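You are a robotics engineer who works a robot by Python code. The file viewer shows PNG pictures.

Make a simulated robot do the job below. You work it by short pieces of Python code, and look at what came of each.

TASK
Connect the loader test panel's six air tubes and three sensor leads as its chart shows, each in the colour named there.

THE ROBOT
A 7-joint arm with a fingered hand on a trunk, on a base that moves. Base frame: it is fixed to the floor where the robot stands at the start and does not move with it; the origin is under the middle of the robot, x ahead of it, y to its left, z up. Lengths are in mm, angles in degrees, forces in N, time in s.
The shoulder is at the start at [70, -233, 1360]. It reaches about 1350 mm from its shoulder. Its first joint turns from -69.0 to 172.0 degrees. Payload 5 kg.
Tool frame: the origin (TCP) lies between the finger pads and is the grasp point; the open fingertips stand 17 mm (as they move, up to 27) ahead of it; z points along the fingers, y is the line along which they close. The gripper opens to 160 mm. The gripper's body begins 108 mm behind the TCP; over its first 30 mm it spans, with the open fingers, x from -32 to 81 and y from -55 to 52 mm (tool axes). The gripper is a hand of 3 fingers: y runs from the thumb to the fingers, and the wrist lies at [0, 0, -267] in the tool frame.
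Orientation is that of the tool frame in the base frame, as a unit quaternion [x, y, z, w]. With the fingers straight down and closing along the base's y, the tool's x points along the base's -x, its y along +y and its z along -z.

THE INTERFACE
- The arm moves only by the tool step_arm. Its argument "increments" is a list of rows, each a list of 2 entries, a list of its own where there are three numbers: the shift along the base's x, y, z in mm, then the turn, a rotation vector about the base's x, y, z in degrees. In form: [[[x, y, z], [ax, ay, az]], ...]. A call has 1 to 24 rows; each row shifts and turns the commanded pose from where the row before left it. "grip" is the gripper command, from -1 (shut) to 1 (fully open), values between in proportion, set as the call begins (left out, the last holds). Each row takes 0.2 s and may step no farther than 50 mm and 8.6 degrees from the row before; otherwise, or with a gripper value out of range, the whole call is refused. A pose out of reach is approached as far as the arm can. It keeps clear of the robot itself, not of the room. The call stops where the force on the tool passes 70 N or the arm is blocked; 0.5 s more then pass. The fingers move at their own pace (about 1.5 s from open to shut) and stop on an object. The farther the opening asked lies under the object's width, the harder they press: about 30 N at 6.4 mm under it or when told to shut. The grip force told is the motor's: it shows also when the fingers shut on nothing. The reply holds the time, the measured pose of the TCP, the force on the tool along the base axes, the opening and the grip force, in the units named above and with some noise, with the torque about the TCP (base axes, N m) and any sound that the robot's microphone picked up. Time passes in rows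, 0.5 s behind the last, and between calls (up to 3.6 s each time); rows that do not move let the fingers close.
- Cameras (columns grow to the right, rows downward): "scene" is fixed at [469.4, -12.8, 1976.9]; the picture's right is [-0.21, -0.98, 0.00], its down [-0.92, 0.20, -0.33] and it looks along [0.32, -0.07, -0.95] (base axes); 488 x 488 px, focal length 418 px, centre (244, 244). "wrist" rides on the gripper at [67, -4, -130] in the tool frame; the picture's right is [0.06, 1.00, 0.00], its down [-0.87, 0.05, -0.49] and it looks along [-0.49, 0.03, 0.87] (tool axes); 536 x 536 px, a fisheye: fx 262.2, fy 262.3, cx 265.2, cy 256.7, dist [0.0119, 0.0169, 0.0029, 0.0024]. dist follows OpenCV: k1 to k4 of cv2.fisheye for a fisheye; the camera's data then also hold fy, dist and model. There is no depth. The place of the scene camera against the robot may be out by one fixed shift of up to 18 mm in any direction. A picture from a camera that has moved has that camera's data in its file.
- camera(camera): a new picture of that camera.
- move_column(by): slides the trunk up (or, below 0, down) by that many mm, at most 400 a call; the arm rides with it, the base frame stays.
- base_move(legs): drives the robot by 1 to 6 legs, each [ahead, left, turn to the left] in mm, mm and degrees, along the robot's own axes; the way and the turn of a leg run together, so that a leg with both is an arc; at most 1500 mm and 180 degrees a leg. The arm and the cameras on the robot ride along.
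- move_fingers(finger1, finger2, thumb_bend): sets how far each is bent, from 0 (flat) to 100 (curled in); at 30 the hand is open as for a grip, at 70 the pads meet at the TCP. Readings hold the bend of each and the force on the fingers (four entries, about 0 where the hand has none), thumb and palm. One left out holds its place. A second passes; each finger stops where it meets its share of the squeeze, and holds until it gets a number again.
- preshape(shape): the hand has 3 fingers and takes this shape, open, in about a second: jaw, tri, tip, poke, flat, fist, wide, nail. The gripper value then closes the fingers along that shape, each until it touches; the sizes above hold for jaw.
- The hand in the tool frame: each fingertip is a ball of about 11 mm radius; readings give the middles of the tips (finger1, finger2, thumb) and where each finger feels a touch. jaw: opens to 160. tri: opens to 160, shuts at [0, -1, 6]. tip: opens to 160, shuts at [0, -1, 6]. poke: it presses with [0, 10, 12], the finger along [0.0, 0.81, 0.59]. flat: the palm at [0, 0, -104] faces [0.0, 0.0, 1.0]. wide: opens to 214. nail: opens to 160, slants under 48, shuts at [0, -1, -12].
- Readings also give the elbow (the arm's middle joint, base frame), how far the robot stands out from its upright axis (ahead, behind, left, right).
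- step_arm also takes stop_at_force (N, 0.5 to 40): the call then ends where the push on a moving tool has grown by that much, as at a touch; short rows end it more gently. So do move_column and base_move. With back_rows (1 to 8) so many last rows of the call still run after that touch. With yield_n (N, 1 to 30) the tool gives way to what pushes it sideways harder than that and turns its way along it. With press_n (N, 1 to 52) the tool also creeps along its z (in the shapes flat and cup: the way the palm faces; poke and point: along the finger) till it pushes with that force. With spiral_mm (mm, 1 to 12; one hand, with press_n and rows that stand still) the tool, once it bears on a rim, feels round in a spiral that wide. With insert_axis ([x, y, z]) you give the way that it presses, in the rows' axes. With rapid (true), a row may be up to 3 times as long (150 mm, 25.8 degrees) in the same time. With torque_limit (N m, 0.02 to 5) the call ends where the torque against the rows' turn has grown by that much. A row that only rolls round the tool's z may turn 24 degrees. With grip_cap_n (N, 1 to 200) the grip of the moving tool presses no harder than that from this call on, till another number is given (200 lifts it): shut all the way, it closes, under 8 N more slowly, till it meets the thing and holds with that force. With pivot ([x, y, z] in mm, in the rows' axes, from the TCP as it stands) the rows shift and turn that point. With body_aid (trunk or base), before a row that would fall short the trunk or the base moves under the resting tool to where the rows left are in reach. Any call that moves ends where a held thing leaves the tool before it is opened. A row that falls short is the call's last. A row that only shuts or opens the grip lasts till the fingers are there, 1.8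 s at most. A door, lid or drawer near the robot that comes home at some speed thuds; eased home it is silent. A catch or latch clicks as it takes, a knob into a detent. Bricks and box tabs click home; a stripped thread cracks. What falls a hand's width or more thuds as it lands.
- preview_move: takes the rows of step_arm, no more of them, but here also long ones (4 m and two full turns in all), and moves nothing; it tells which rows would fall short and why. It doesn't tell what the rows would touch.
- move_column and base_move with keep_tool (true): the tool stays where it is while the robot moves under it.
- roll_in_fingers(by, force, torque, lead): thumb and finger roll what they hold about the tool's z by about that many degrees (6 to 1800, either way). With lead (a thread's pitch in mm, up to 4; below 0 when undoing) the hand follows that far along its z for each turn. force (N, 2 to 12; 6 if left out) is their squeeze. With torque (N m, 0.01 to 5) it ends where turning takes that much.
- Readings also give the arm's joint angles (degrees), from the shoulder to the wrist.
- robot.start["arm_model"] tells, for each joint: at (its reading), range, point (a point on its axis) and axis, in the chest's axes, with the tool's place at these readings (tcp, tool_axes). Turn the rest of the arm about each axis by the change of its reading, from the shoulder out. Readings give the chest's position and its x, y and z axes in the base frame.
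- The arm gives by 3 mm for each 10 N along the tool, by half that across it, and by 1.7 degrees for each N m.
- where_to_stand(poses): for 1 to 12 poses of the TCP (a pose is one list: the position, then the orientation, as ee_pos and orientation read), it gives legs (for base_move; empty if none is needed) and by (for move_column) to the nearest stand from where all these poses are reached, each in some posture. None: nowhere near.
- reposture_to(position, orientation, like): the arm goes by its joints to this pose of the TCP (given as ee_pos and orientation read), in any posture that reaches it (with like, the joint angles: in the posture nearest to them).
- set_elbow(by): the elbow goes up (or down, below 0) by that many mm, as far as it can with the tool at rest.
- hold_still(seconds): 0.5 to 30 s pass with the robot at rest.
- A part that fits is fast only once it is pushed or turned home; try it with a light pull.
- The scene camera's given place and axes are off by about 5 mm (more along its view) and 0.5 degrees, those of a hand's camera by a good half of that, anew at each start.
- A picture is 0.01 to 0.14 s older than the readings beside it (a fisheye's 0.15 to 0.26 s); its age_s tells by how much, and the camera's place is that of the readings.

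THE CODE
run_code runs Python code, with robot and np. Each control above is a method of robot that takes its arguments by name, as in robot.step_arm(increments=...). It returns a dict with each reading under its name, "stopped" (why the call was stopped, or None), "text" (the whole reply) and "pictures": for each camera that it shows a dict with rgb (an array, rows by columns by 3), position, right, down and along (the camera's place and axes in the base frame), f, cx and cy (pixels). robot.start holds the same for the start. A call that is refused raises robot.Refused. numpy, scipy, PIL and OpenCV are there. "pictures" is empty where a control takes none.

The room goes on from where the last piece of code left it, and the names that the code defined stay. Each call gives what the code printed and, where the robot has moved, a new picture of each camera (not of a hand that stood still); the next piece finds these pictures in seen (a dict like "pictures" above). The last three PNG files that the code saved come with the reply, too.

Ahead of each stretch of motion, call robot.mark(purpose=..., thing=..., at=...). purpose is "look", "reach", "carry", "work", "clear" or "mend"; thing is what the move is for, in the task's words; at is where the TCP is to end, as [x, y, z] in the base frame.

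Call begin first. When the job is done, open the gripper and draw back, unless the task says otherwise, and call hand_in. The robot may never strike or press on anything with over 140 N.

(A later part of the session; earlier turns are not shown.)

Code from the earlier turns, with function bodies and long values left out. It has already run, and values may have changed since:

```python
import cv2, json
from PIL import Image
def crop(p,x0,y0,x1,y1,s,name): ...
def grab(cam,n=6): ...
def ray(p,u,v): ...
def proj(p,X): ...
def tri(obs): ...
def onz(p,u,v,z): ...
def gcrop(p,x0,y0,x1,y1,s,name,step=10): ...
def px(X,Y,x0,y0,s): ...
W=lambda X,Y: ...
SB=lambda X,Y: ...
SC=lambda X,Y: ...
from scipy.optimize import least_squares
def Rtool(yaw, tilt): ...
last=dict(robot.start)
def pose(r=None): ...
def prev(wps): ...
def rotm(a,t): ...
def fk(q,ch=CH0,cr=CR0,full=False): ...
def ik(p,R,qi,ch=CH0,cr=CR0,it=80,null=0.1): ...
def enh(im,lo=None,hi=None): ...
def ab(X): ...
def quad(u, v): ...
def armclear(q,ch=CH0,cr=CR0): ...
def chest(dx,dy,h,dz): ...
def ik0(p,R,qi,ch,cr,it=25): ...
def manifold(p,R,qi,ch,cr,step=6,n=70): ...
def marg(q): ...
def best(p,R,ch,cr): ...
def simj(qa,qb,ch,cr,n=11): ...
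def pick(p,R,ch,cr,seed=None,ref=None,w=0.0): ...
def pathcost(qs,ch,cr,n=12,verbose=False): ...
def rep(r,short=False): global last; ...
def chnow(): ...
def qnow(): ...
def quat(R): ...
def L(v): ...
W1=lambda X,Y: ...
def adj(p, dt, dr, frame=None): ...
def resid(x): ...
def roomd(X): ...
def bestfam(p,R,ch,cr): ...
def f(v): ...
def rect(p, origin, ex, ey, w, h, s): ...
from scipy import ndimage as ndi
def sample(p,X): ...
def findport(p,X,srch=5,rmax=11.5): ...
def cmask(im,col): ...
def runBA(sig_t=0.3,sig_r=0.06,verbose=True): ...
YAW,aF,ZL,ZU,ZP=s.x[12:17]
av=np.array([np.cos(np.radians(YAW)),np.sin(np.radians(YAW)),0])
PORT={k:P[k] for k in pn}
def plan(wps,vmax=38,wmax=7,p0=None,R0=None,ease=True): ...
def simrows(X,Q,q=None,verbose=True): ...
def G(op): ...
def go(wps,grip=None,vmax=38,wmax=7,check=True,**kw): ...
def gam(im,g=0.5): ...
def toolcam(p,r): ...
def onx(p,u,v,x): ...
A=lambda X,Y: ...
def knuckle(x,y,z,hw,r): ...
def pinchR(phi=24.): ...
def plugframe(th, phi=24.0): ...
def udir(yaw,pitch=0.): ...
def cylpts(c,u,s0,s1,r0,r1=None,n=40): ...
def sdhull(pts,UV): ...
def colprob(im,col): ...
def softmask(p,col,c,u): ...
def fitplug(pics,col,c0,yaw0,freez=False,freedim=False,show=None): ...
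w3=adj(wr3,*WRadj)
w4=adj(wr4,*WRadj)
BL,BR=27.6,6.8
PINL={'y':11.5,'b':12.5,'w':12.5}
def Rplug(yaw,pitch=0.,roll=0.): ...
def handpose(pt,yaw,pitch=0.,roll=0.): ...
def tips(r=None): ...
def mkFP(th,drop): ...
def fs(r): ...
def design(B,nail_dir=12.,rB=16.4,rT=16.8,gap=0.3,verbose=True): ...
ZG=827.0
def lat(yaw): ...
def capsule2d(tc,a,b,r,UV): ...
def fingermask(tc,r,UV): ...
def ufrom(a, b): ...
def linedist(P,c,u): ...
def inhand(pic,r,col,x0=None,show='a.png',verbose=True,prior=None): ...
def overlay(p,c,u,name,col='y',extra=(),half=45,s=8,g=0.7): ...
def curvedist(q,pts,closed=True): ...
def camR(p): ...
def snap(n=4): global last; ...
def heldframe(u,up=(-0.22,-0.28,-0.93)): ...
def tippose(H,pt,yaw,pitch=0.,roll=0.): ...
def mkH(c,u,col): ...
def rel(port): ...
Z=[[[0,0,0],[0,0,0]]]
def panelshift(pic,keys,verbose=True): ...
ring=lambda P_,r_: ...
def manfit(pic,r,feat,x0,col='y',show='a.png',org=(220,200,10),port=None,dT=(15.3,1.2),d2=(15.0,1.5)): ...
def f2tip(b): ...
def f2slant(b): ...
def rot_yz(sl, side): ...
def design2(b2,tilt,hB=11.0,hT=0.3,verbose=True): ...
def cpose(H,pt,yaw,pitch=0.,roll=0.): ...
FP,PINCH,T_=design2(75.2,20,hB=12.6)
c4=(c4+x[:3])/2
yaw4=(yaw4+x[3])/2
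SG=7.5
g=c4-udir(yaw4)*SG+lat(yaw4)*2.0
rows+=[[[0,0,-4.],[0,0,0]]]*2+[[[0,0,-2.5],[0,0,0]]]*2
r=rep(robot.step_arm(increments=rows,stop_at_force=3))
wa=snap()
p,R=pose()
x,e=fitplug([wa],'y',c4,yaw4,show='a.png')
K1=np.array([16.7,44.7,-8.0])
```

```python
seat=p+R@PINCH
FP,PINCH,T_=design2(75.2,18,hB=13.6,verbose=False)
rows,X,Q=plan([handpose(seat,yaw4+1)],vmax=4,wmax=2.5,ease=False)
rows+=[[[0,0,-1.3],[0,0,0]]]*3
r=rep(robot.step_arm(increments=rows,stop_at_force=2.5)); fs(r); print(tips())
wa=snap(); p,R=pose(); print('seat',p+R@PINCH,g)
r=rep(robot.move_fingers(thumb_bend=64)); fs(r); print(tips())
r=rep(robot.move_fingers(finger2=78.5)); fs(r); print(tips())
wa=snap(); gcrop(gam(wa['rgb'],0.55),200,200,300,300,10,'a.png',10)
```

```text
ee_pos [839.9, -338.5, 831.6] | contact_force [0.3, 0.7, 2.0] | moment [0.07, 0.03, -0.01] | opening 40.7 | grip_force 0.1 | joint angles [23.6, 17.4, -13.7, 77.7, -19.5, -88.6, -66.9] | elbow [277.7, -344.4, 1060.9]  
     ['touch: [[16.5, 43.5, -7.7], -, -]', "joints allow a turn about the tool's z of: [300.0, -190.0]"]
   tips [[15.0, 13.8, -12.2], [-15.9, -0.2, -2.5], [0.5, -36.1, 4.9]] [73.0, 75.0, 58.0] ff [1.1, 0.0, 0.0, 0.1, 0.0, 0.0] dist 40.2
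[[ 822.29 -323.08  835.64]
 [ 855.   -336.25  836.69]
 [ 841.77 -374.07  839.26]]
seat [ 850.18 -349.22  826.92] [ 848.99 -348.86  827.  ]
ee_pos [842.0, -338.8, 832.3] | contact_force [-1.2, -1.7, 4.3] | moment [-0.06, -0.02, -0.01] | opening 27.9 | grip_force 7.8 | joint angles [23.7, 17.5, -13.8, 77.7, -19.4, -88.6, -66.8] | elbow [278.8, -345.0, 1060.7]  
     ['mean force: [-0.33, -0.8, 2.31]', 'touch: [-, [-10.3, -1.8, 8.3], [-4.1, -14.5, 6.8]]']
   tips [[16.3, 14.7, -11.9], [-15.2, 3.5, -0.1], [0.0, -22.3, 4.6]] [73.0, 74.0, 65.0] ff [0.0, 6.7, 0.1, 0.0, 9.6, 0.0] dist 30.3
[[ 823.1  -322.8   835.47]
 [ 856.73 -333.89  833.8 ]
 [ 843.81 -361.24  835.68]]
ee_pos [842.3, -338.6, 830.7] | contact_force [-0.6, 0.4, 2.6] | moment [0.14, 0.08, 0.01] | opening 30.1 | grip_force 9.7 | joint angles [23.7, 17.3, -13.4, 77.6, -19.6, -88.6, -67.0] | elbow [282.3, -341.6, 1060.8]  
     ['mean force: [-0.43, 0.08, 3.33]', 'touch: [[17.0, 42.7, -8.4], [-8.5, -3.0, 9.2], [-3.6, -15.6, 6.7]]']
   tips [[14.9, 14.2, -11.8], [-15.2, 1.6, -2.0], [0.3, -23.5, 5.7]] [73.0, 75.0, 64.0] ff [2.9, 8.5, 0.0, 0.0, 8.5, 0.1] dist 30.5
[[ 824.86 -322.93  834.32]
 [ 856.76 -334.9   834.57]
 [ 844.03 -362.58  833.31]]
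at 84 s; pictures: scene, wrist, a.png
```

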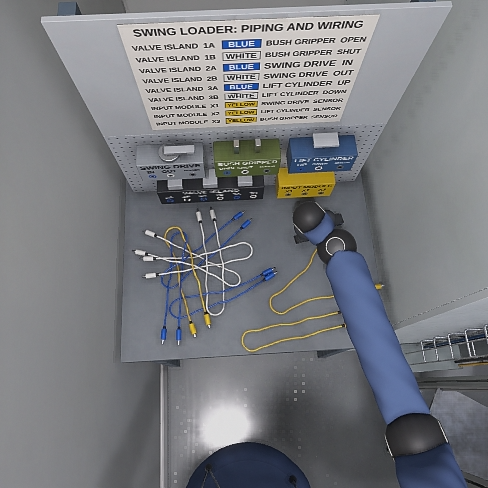

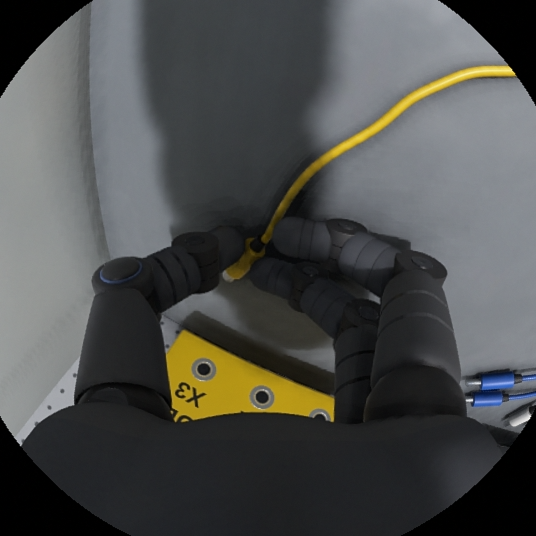

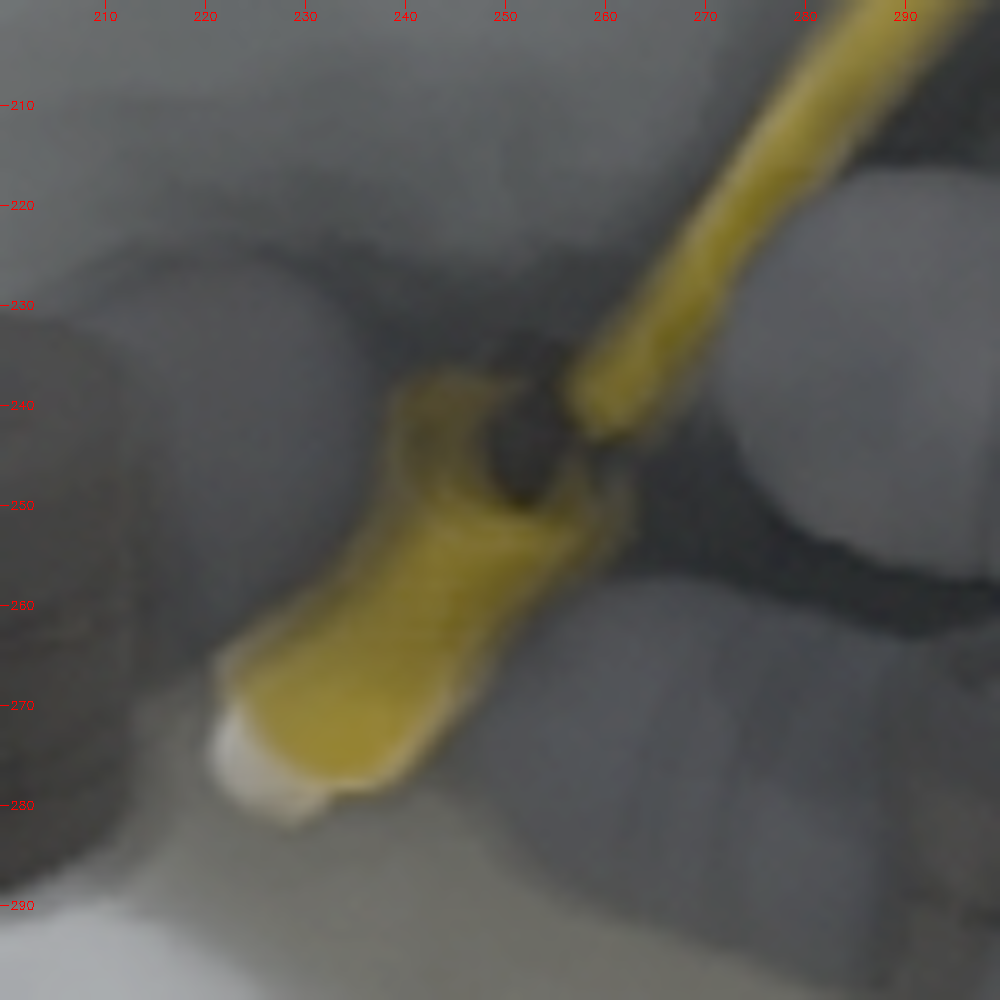

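```python
robot.mark(purpose='carry',thing='yellow sensor lead plug to INPUT MODULE X3',at=L(PORT['X3']-av*30))
wa=snap(2); gcrop(gam(wa['rgb'],0.55),200,200,300,300,10,'a.png',10)
r=rep(robot.step_arm(increments=[[[0,0,4],[0,0,0]],[[0,0,8],[0,0,0]],[[2,0,10],[0,0,1]],[[3,0,10],[0,0,2]]])); fs(r)
wa=snap(4); gcrop(gam(wa['rgb'],0.55),200,200,300,300,10,'b.png',10)
```

```text
ee_pos [845.0, -338.1, 861.5] | contact_force [-0.1, 0.4, -0.6] | moment [-0.05, -0.02, 0.01] | opening 27.4 | grip_force 9.5 | joint angles [23.8, 16.7, -11.0, 80.3, -22.3, -90.8, -69.6] | elbow [280.1, -341.7, 1061.0]  
     ['touch: [-, [-9.1, -2.3, 6.8], [-3.7, -13.8, 3.8]]', "joints allow a turn about the tool's z of: [340.0, -180.0]"]
   tips [[14.9, 15.5, -11.0], [-14.5, 2.6, -2.0], [0.3, -21.6, 2.0]] [72.0, 74.0, 63.0] ff [0.0, 9.5, 0.1, 0.0, 9.8, 0.1] dist 28.6
at 85 s; pictures: scene, wrist, a.png, b.png
```

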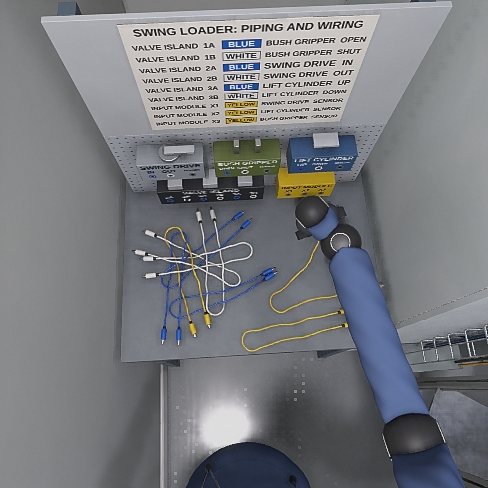

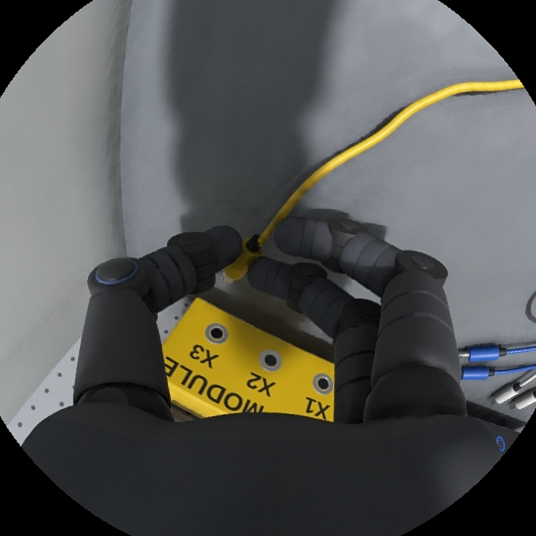

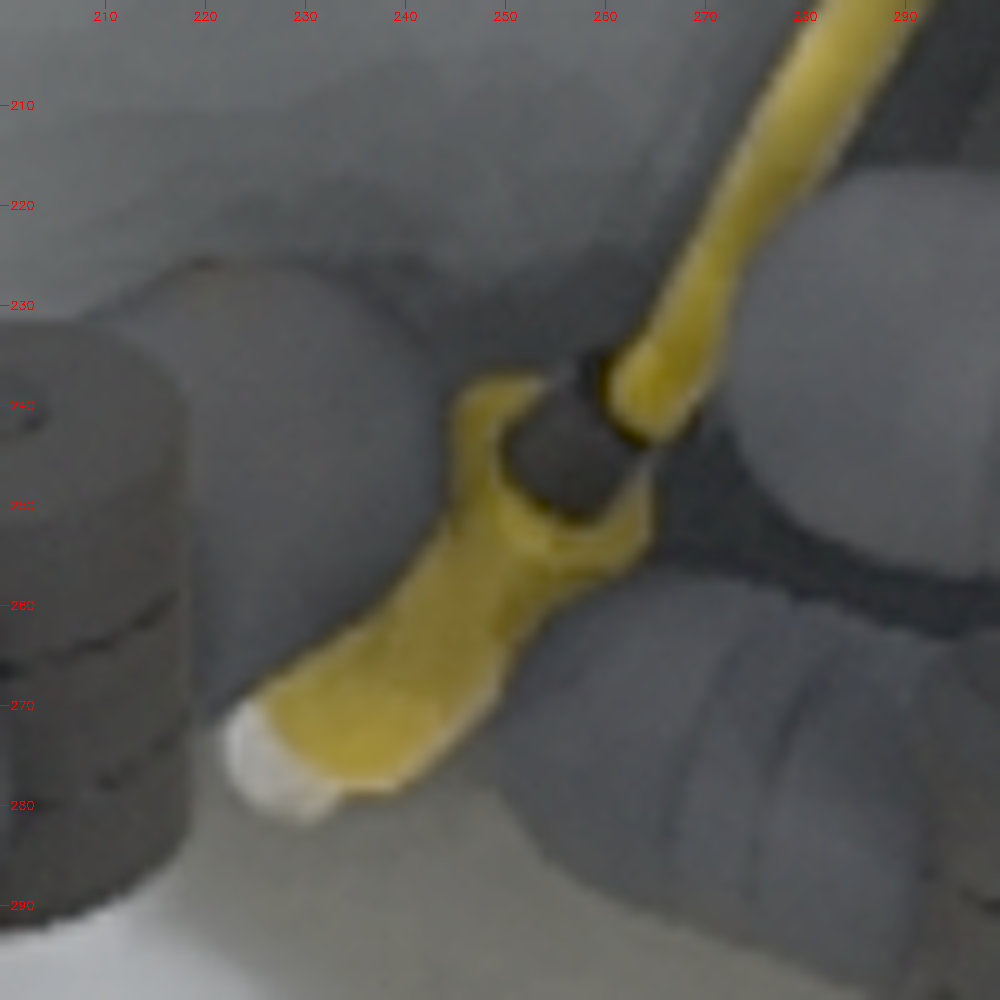

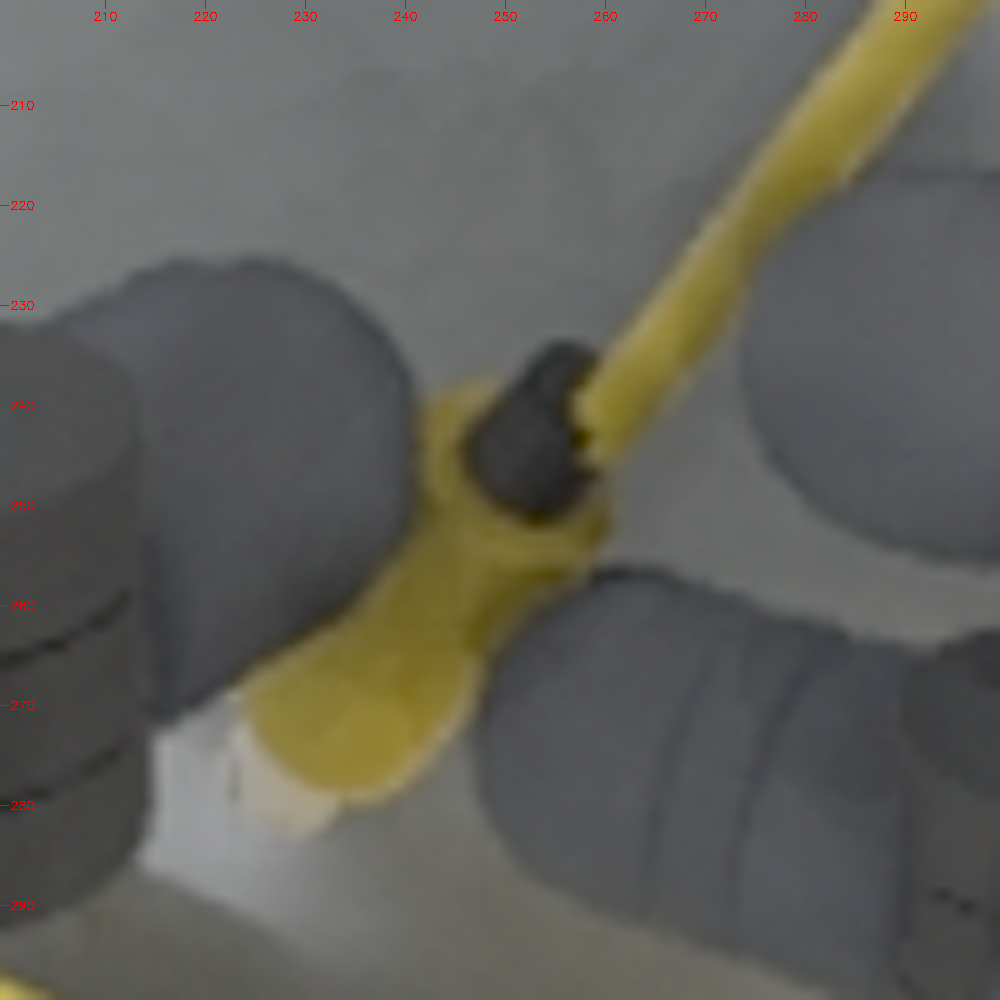

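```python
wb=snap(6); gcrop(gam(wb['rgb'],0.55),200,200,300,300,10,'b.png',10)
c,u,x=inhand(wb,last,'y',x0=np.r_[PINCH+FP[:,0]*7.5,30,18])
```

```text
inhand c [-14.53 -12.27  12.54] phi,tilt [27.47 12.96] sd [0.52 0.09 0.82 0.36 0.67] dT 17.2 d2 18.3 s_T -24.8 s_2 -23.8 tip [-35.97 -23.42  18.1 ] cost 84.6
at 85 s; pictures: b.png, a.png
```

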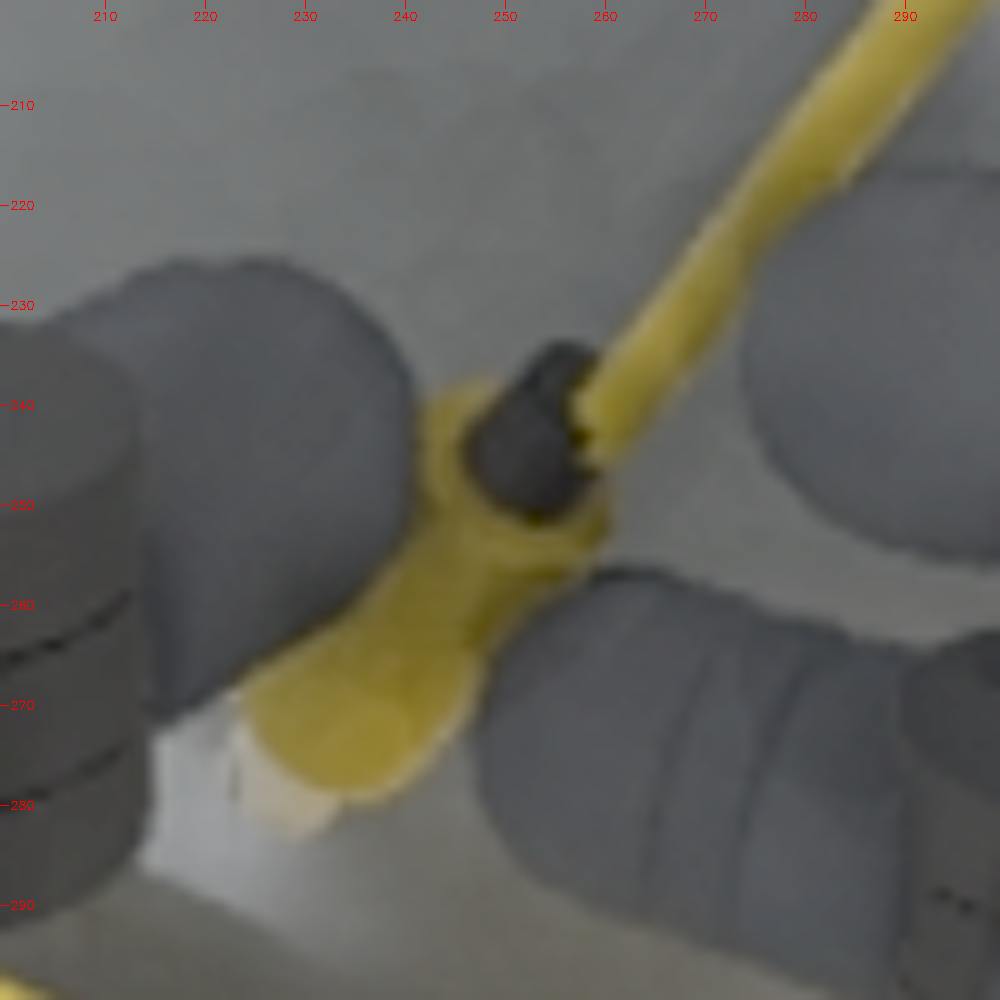

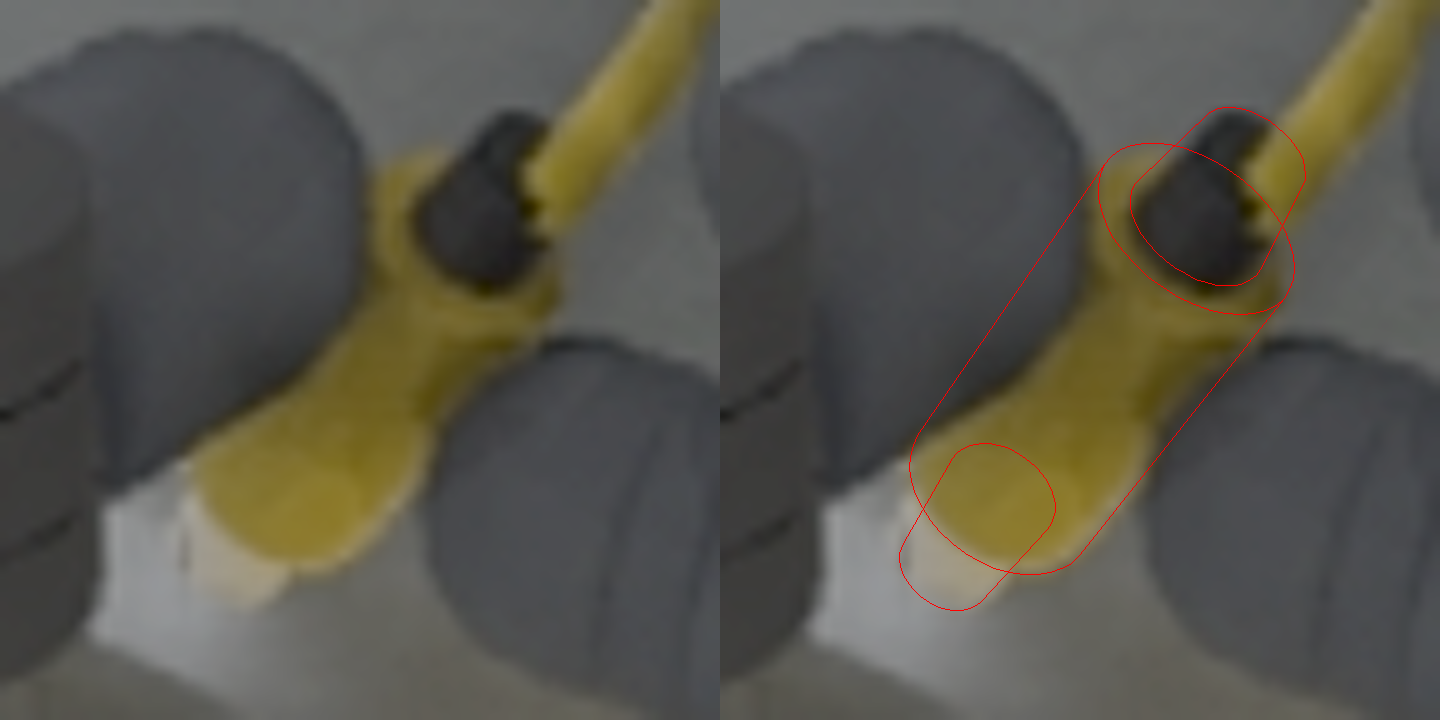

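```python
def chan(pic,col):
    im=pic['rgb'].astype(float); r,g,b=im[...,0],im[...,1],im[...,2]
    if col=='y': return (r+g)/2-b
    if col=='b': return b-r
    return im.mean(-1)
RBOOT=4.25
def modeledges(cam,c,u):
    """3D edge samples: (kind, point, point just inside the coloured side)"""
    v=c-cam['position']; v/=np.linalg.norm(v); e=np.cross(u,v); e/=np.linalg.norm(e); f=np.cross(u,e); f*=-np.sign(f@v)  # f faces the camera
    E=[]
    for t in np.radians(np.arange(-80,81,10)):
        d=f*np.cos(t)+e*np.sin(t)
        E.append(('boot',t,-BL/2,RBOOT)); E.append(('front',t,BL/2,BR))
    for t in np.radians([-125,-112,-100,100,112,125]): E.append(('back',t,-BL/2,BR))
    for s_ in np.arange(-12,12.1,2.): E+=[('sil',np.pi/2,s_,BR),('sil',-np.pi/2,s_,BR)]
    return E
def edgepts(cam,c,u,E):
    v=c-cam['position']; v/=np.linalg.norm(v); e=np.cross(u,v); e/=np.linalg.norm(e); f=np.cross(u,e); f*=-np.sign(f@v)
    t=np.array([k[1] for k in E]); s_=np.array([k[2] for k in E]); rr=np.array([k[3] for k in E]); sil=np.array([k[0]=='sil' for k in E])
    t=np.where(sil,t-np.sign(t)*BR/150*1.3,t)
    D=f*np.cos(t)[:,None]+e*np.sin(t)[:,None]; P_=c+u*s_[:,None]+D*rr[:,None]
    Tn=np.where(sil[:,None],u,-f*np.sin(t)[:,None]+e*np.cos(t)[:,None])
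    q=proj(cam,P_); tq=proj(cam,P_+Tn*0.3)-q; tq/=np.linalg.norm(tq,axis=1)[:,None]; n=np.c_[-tq[:,1],tq[:,0]]
    cen=proj(cam,c+u*s_[:,None]); n*=np.sign(((q-cen)*n).sum(1))[:,None]
    n[[k[0]=='boot' for k in E]]*=-1   # n points away from the coloured side
    return q,n
def edgefit(cam,col,x0,unpack,priors,occl=None,show=None,steps=None):
    x=np.array(x0,float); C_=chan(cam,col); 
    for it,rad in enumerate((6,4,3,2.5,2.5)):
        c,u=unpack(x); E=modeledges(cam,c,u); q,n=edgepts(cam,c,u,E)
        ts=np.arange(-rad-2,rad+2.01,0.25); S=q[:,None,:]+ts[None,:,None]*n[:,None,:]
        prof=ndi.map_coordinates(C_,[S[...,1],S[...,0]],order=1,mode='nearest')
        dr=prof[:,:-12]-prof[:,12:]; tm=ts[6:-6]
        dr=dr*(1-0.35*(tm/rad)**2)
        j=dr.argmax(1); off=np.zeros(len(E)); w=np.zeros(len(E))
        for i in range(len(E)):
            a=prof[i,max(j[i]-2,0):j[i]+15]; tt=ts[max(j[i]-2,0):j[i]+15]; hi,lo=a[:6].mean(),a[-6:].mean()
            if hi-lo<(18 if col!='w' else 25) or (col!='w' and lo>0.6*hi): continue
            k=np.where((a[:-1]>=(hi+lo)/2)&(a[1:]<(hi+lo)/2))[0]
            if len(k): k=k[0]; off[i]=tt[k]+0.25*(a[k]-(hi+lo)/2)/(a[k]-a[k+1]); w[i]=1
        M=q+off[:,None]*n
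        if occl is not None: w*=(occl(M)>1.2)&(occl(q)>0.8)
        ok=w>0
        def res(x):
            c,u=unpack(x); q2,_=edgepts(cam,c,u,E); return np.r_[((q2-M)*n).sum(1)[ok]/0.45,priors(x)]
        s=least_squares(res,x,loss='cauchy' if it else 'soft_l1',f_scale=1.5,diff_step=None,x_scale=1,jac=lambda x:np.array([(res(x+d)-res(x-d))/0.1 for d in np.eye(len(x))*0.05]).T,max_nfev=30); x=s.x
    c,u=unpack(x); cnt={k:int(sum(ok[i] for i in range(len(E)) if E[i][0]==k)) for k in ('boot','front','back','sil')}
    rms=float(np.sqrt(np.mean(np.minimum(s.fun[:ok.sum()]**2,9)))*0.45) if ok.sum() else 9
    if show:
        overlay(cam,c,u,show,col,half=36,s=10,g=0.6)
        im=np.array(Image.open(show)); uv=proj(cam,c); x0_=int(np.clip(uv[0]-36,0,536-72)); y0_=int(np.clip(uv[1]-36,0,536-72))
        for m in M[ok]: cv2.circle(im,(int((m[0]-x0_+.5)*10+720),int((m[1]-y0_+.5)*10)),2,(0,255,0),-1)
        Image.fromarray(im).save(show)
    return x,cnt,rms,np.sqrt(np.diag(np.linalg.inv(s.jac.T@s.jac+1e-9*np.eye(len(x)))))
def inhand(pic,r,col,x0=None,show='a.png'):
    tc=toolcam(pic,r); f1,f2,th=[np.array(t) for t in r['fingertips']]
    if x0 is None:
        phi=np.degrees(np.arctan2(th[0]-f2[0],f2[1]-th[1])); u=ufrom(phi,18); d=np.linalg.norm(f2-th)
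        n=(f2-th)/d; dn=np.cross(n,u); dn*=np.sign(dn[2]); x0=np.r_[(f2+th)/2+n*0.4+dn*np.sqrt(max(15.7**2-d*d/4,1))+u*8.5,phi,18]
    un=lambda x:(x[:3],ufrom(*x[3:5]))
    pr=lambda x:[(linedist(th,*un(x))-16.0)/0.7,(linedist(f2,*un(x))-15.3)/0.7,(x[3]-x0[3])/15,(x[4]-x0[4])/10]
    x,cnt,rms,sd=edgefit(tc,col,x0,un,pr,lambda UV:fingermask(tc,r,UV),show)
    c,u=un(x)
    print('inhand c',c,'phi,tilt',x[3:5],'sd',sd,'dT %.1f d2 %.1f'%(linedist(th,c,u),linedist(f2,c,u)),'s_T %.1f s_2 %.1f'%((th-c)@u-BL/2,(f2-c)@u-BL/2),'tip',c+u*(BL/2+PINL[col]),cnt,'rms %.2f'%rms)
    return c,u,x
def ontable(pic,col,c0,yaw0,show=None,z=None,r=None):
    z=ZG+0.3 if z is None else z
    un=lambda x:(np.r_[x[:2],z],udir(x[2]))
    oc=None
    if r is not None:
        tc=toolcam(pic,r); oc=lambda UV:fingermask(tc,r,UV)
    x,cnt,rms,sd=edgefit(pic,col,np.r_[c0[:2],yaw0],un,lambda x:[(x[2]-yaw0)/30],oc,show)
    print('ontable',x,cnt,'rms %.2f'%rms); return np.r_[x[:2],ZG],x[2]
c,u,x=inhand(wb,last,'y')
ontable(w4,'y',[651,-331],-86,show='b.png'); ontable(w3,'b',[741,-159],-74,show='c.png')
```

```text
inhand c [-14.19 -12.5   11.68] phi,tilt [27.18 17.35] sd [0.65 0.11 1.03 0.43 0.61] dT 16.1 d2 17.5 s_T -25.0 s_2 -24.2 tip [-35.25 -23.31  19.07] {'boot': 13, 'front': 13, 'back': 3, 'sil': 10} rms 0.30
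ontable [ 650.71 -331.49  -86.58] {'boot': 17, 'front': 17, 'back': 5, 'sil': 26} rms 0.19
ontable [ 740.64 -159.23  -73.91] {'boot': 0, 'front': 17, 'back': 0, 'sil': 26} rms 0.36
at 85 s; pictures: a.png, b.png, c.png
```

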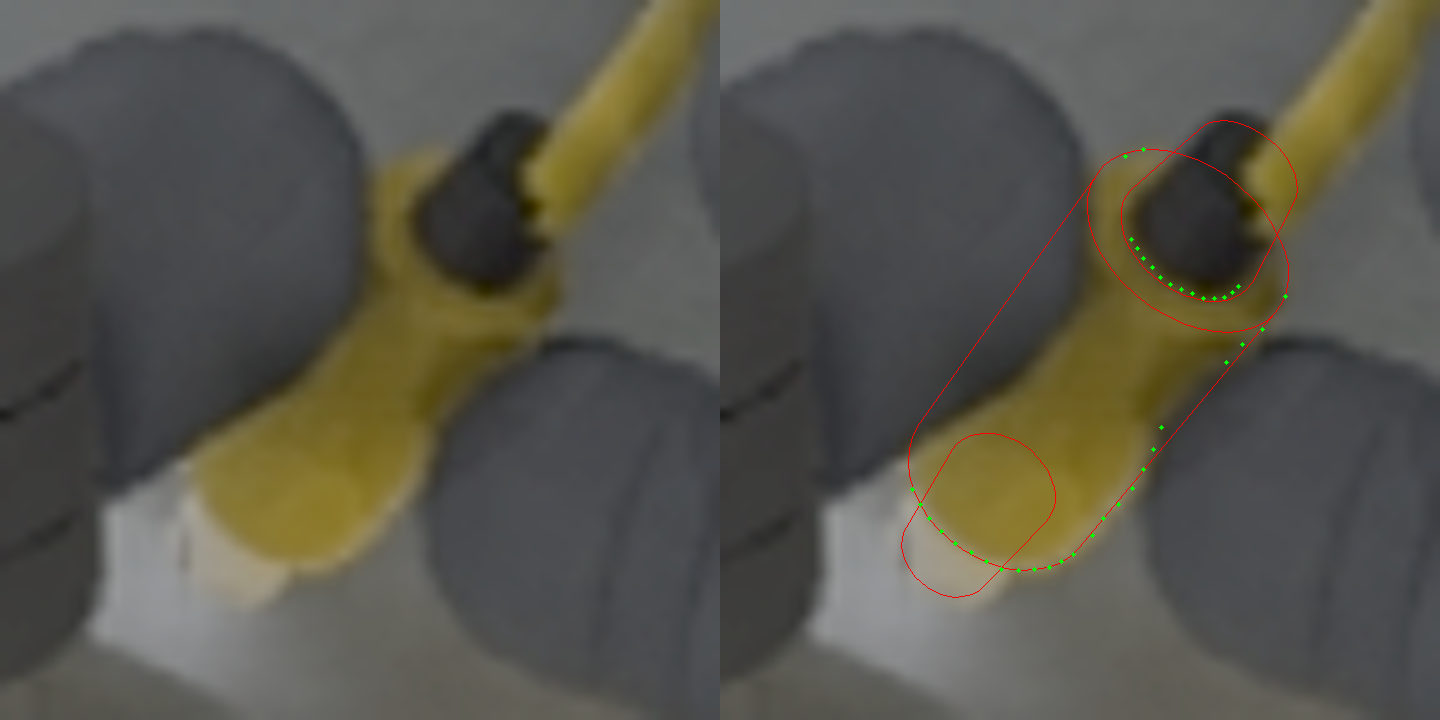

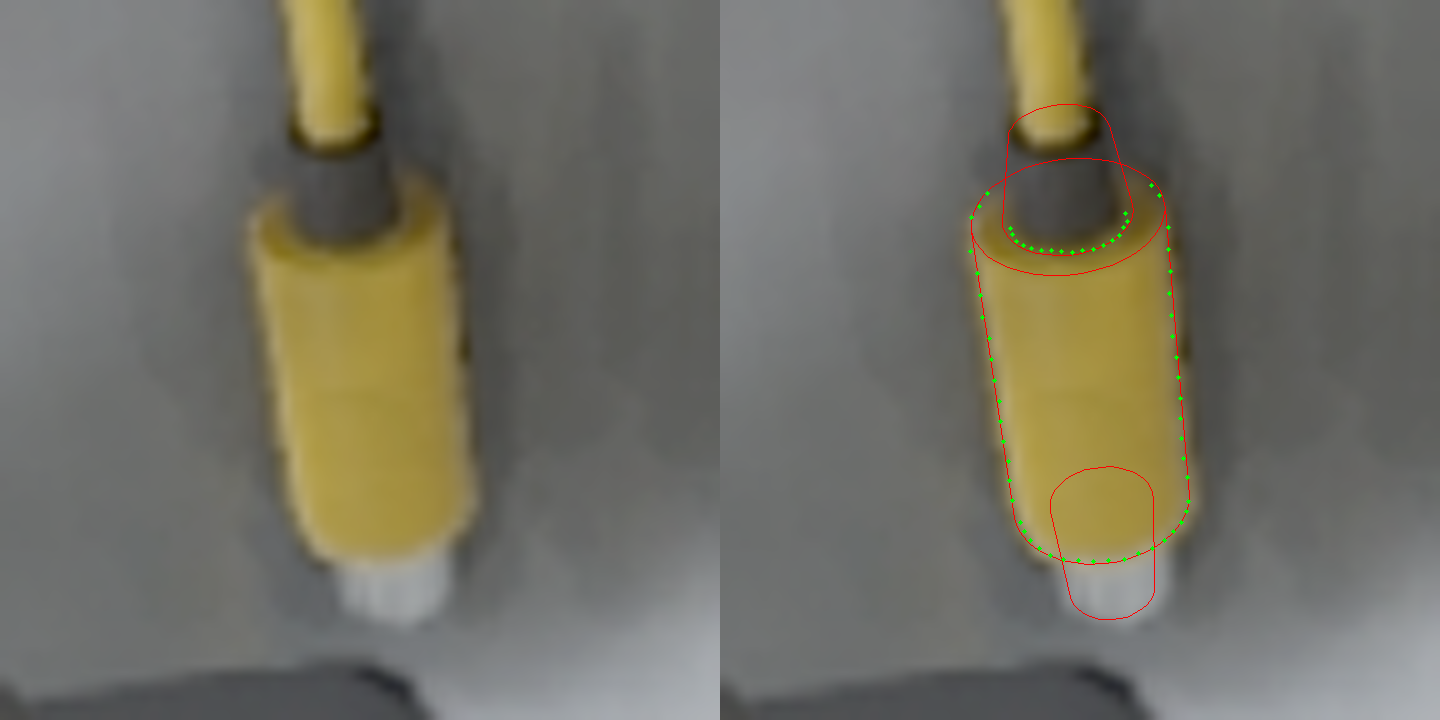

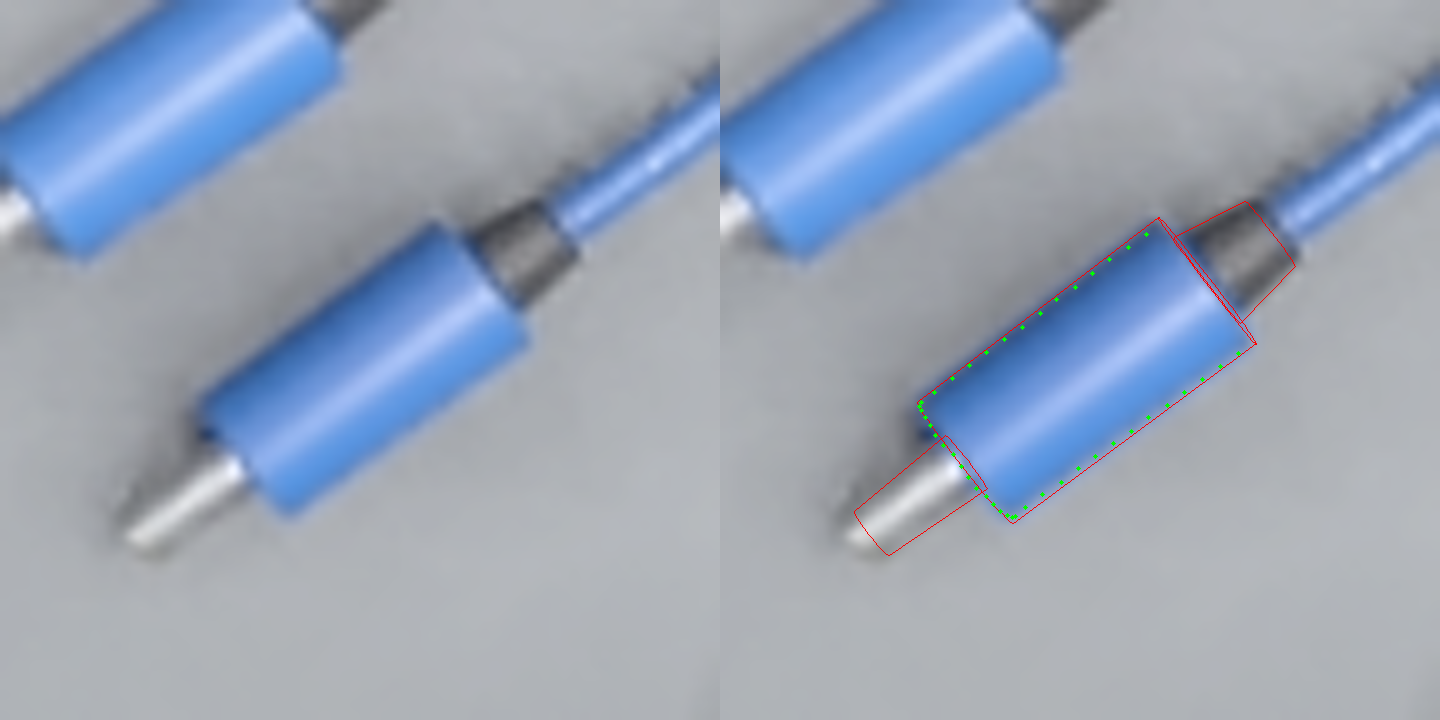

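```python
def mkH(c,u,col): return dict(c=c,u=u,F=heldframe(u,FP[:,2]),tip=c+u*(BL/2+PINL[col]),col=col)
H=mkH(c,u,'y')
def gos(wps,still=1,**kw):
    vmax=kw.pop('vmax',38); wmax=kw.pop('wmax',7)
    rows,X,Q=plan(wps,vmax,wmax); q,mm,mc=simrows(X,Q); rows+=Z*still
    if mc<15: raise RuntimeError('clearance')
    if len(rows)<=24:
        t=robot.preview_move(increments=rows)['text']
        if not t.startswith('every row'): raise RuntimeError(t)
    for i in range(0,len(rows),24):
        r=rep(robot.step_arm(increments=rows[i:i+24],**kw))
        if r['stopped']: break
    return r
r=gos([tippose(H,PORT['X3']-av*15,YAW)],vmax=15,wmax=5); fs(r)
wa=snap(6); c,u,x=inhand(wa,last,'y',x0=x); H=mkH(c,u,'y')
sh=panelshift(wa,['X3','X2','X1']); port=PORT['X3']+sh; rel(port)
```

```text
sim end q [ 26.  16.  -6.  78. -30. -87. -79.] min margin 25 min clear 74 rows 5
ee_pos [872.2, -344.3, 879.9] | contact_force [0.4, 0.1, 0.6] | moment [0.04, -0.01, 0.0] | opening 27.4 | grip_force 9.8 | joint angles [25.5, 15.3, -5.4, 78.9, -30.8, -87.5, -79.1] | elbow [298.8, -329.1, 1064.5]  
     ['touch: [-, [-8.7, -2.5, 6.7], [-4.0, -12.9, 4.2]]', "joints allow a turn about the tool's z of: [310.0, -170.0]"]
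   tips [[14.9, 15.5, -11.0], [-14.5, 2.6, -2.0], [0.3, -21.6, 2.0]] [72.0, 74.0, 63.0] ff [0.1, 9.5, 0.0, 0.0, 9.8, 0.1] dist 28.6
inhand c [-10.9  -12.57   1.83] phi,tilt [35.39  6.7 ] sd [1.25 0.21 1.9  0.68 1.64] dT 13.9 d2 14.8 s_T -17.7 s_2 -20.1 tip [-30.98 -26.83   4.72] {'boot': 17, 'front': 7, 'back': 3, 'sil': 4} rms 0.44
   panel shift a,b,z [1.62 1.13 0.21] sd [0.29 0.08 0.22] ['X3', 'X2', 'X1'] cost 14.3
   tip rel. port: along -22.2 left -3.4 up 14.4 | yaw -5.6 pitch 12.0
at 86 s; pictures: scene, wrist, a.png
```

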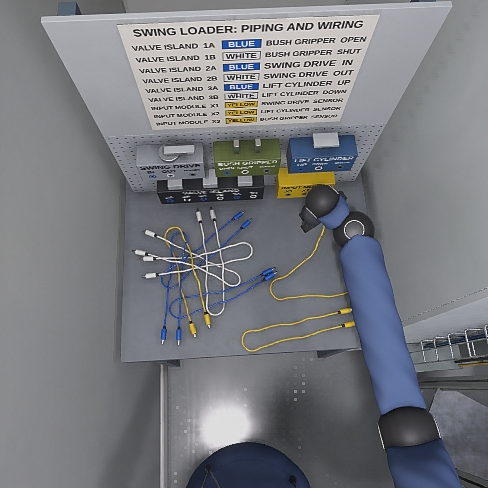

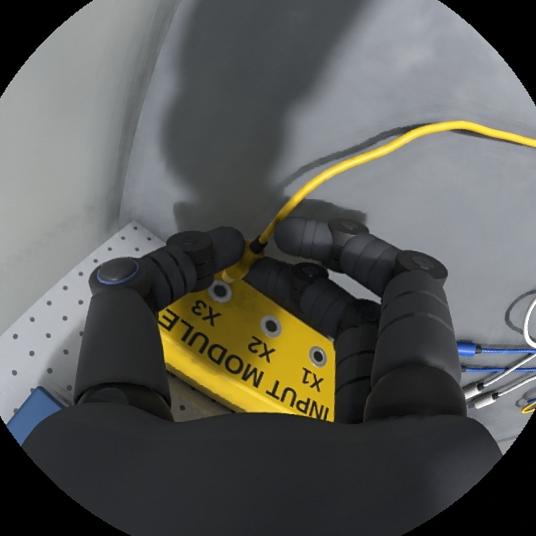

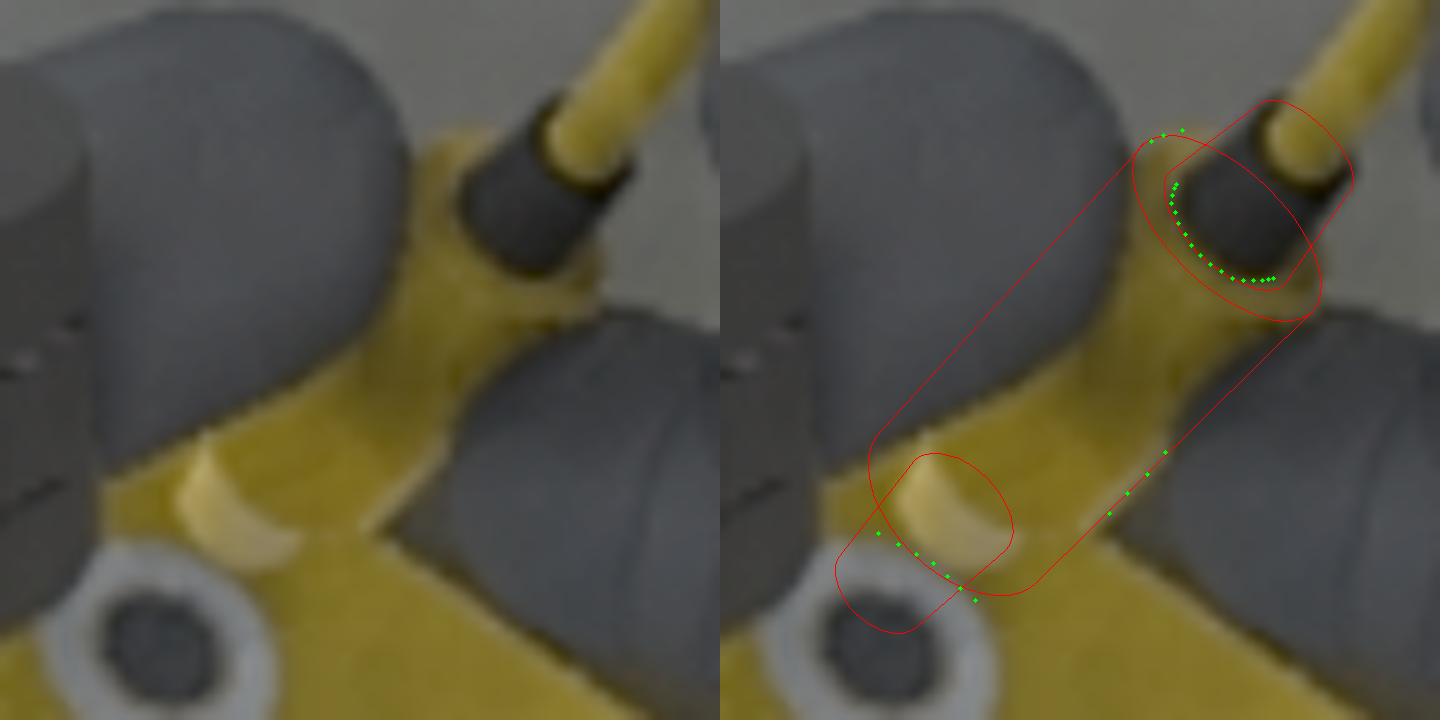

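```python
_chan=chan
def chan(pic,col):
    if pic.get('ch') is not None: return pic['ch']
    return _chan(pic,col)
wq=dict(wa); im=wa['rgb'].astype(float); wq['ch']=np.clip(2.5*(55-im[...,2]),0,None)*(_chan(wa,'y')>25)
gcrop(gam(wa['rgb'],0.6),200,215,290,305,11,'b.png',10)
c,u,x=inhand(wq,last,'y',x0=[-13.5,-12,10.5,30,17])
```

```text
inhand c [-12.76 -10.94   8.7 ] phi,tilt [30.63 20.19] sd [0.85 0.15 1.35 0.53 0.79] dT 16.4 d2 15.0 s_T -21.6 s_2 -22.6 tip [-32.79 -22.8   17.26] {'boot': 17, 'front': 9, 'back': 3, 'sil': 5} rms 0.44
at 86 s; pictures: b.png, a.png
```

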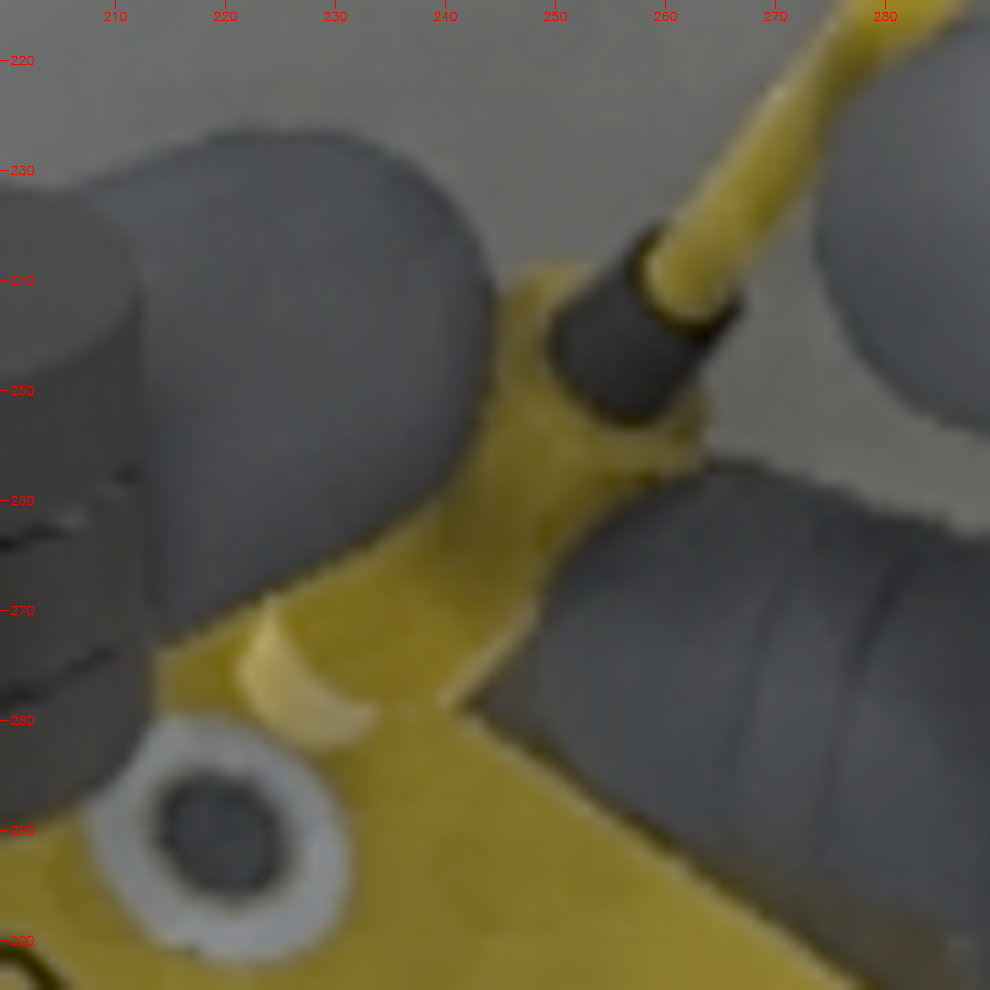

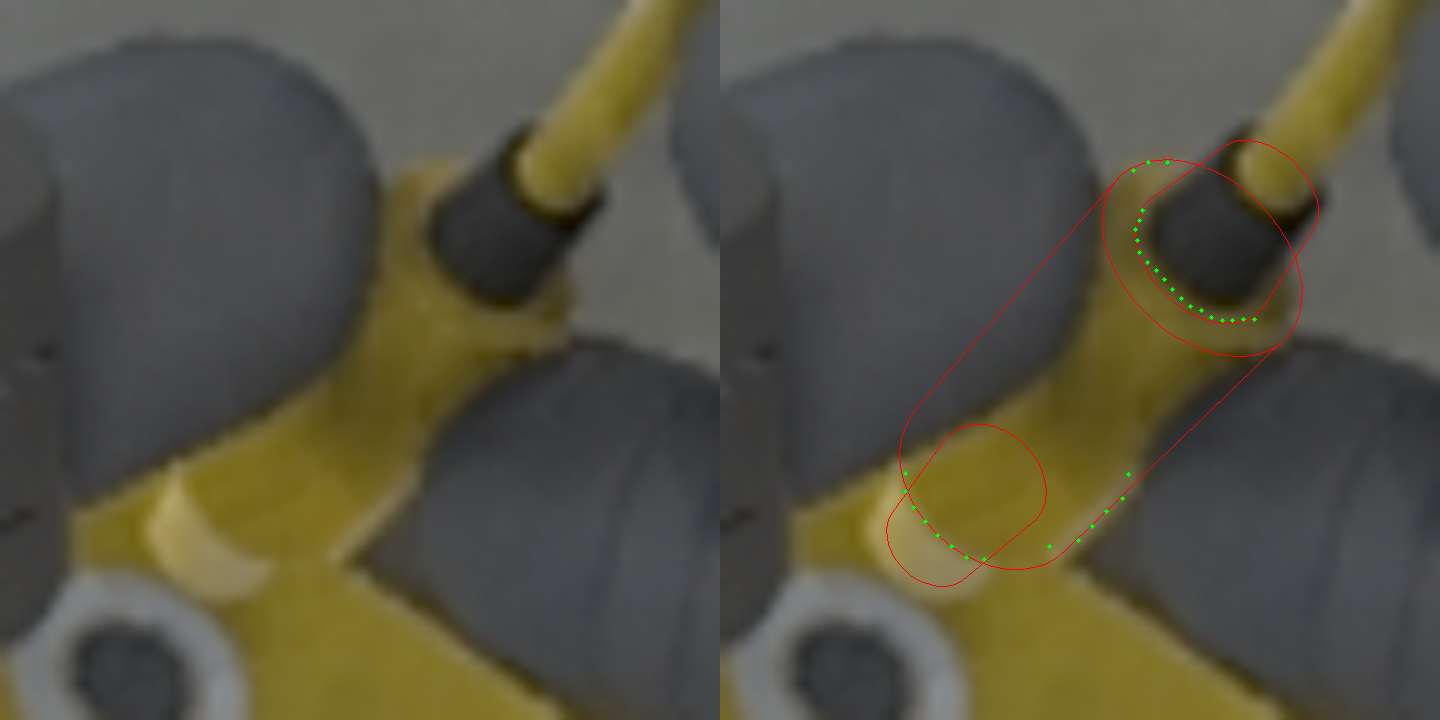

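```python
x[4]=18.8; u=ufrom(*x[3:5]); H=mkH(c,u,'y')
sh=panelshift(wa,['X2','X1']); port=PORT['X3']+sh; rel(port)
robot.mark(purpose='work',thing='yellow sensor lead plug into INPUT MODULE X3',at=L(tippose(H,port+av*11,YAW)[0]))
rows,X,Q=plan([tippose(H,port-av*3,YAW)],vmax=5,wmax=2,ease=False)
rows+=[[L(av*2.),[0,0,0]]]*9
r=rep(robot.step_arm(increments=rows,stop_at_force=4)); fs(r)
wa=snap(); sh=panelshift(wa,['X2','X1']); port=PORT['X3']+sh; rel(port)
overlay(wa,port-av*(BL/2),av,'a.png',extra=[ring(port,9.6)],half=30,s=12,g=0.6)
```

```text
panel shift a,b,z [0.14 0.39 1.09] sd [0.53 0.18 0.38] ['X2', 'X1'] cost 2.1
   tip rel. port: along -17.2 left -0.9 up 1.4 | yaw -3.4 pitch -0.7
ee_pos [896.2, -350.6, 877.4] | contact_force [1.2, -1.1, -0.3] | moment [0.01, -0.01, -0.02] | opening 26.5 | grip_force 10.5 | joint angles [27.3, 16.0, -5.9, 75.6, -32.1, -83.8, -80.9] | elbow [310.4, -336.7, 1077.3] | STOP stopped in row 10: the force on the tool changed by as much as was asked; the commanded pose now lies on the row's line, as far along as the tool got
     ['touch: [-, [-9.0, -1.1, 6.8], [-4.3, -13.3, 4.5]]', "joints allow a turn about the tool's z of: [290.0, -200.0]", "stopped in row 10: the force on the tool changed by as much as was asked; the commanded pose now lies on the row's line, as far along as the tool got"]
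   tips [[14.9, 15.5, -11.0], [-15.4, 3.8, -2.1], [0.2, -20.7, 2.0]] [72.0, 74.0, 64.0] ff [0.1, 10.4, 0.0, 0.1, 10.8, 0.0] dist 29.3
no ports
   tip rel. port: along 7.3 left 0.2 up -0.3 | yaw -0.2 pitch -0.1
at 89 s; pictures: scene, wrist, a.png
```

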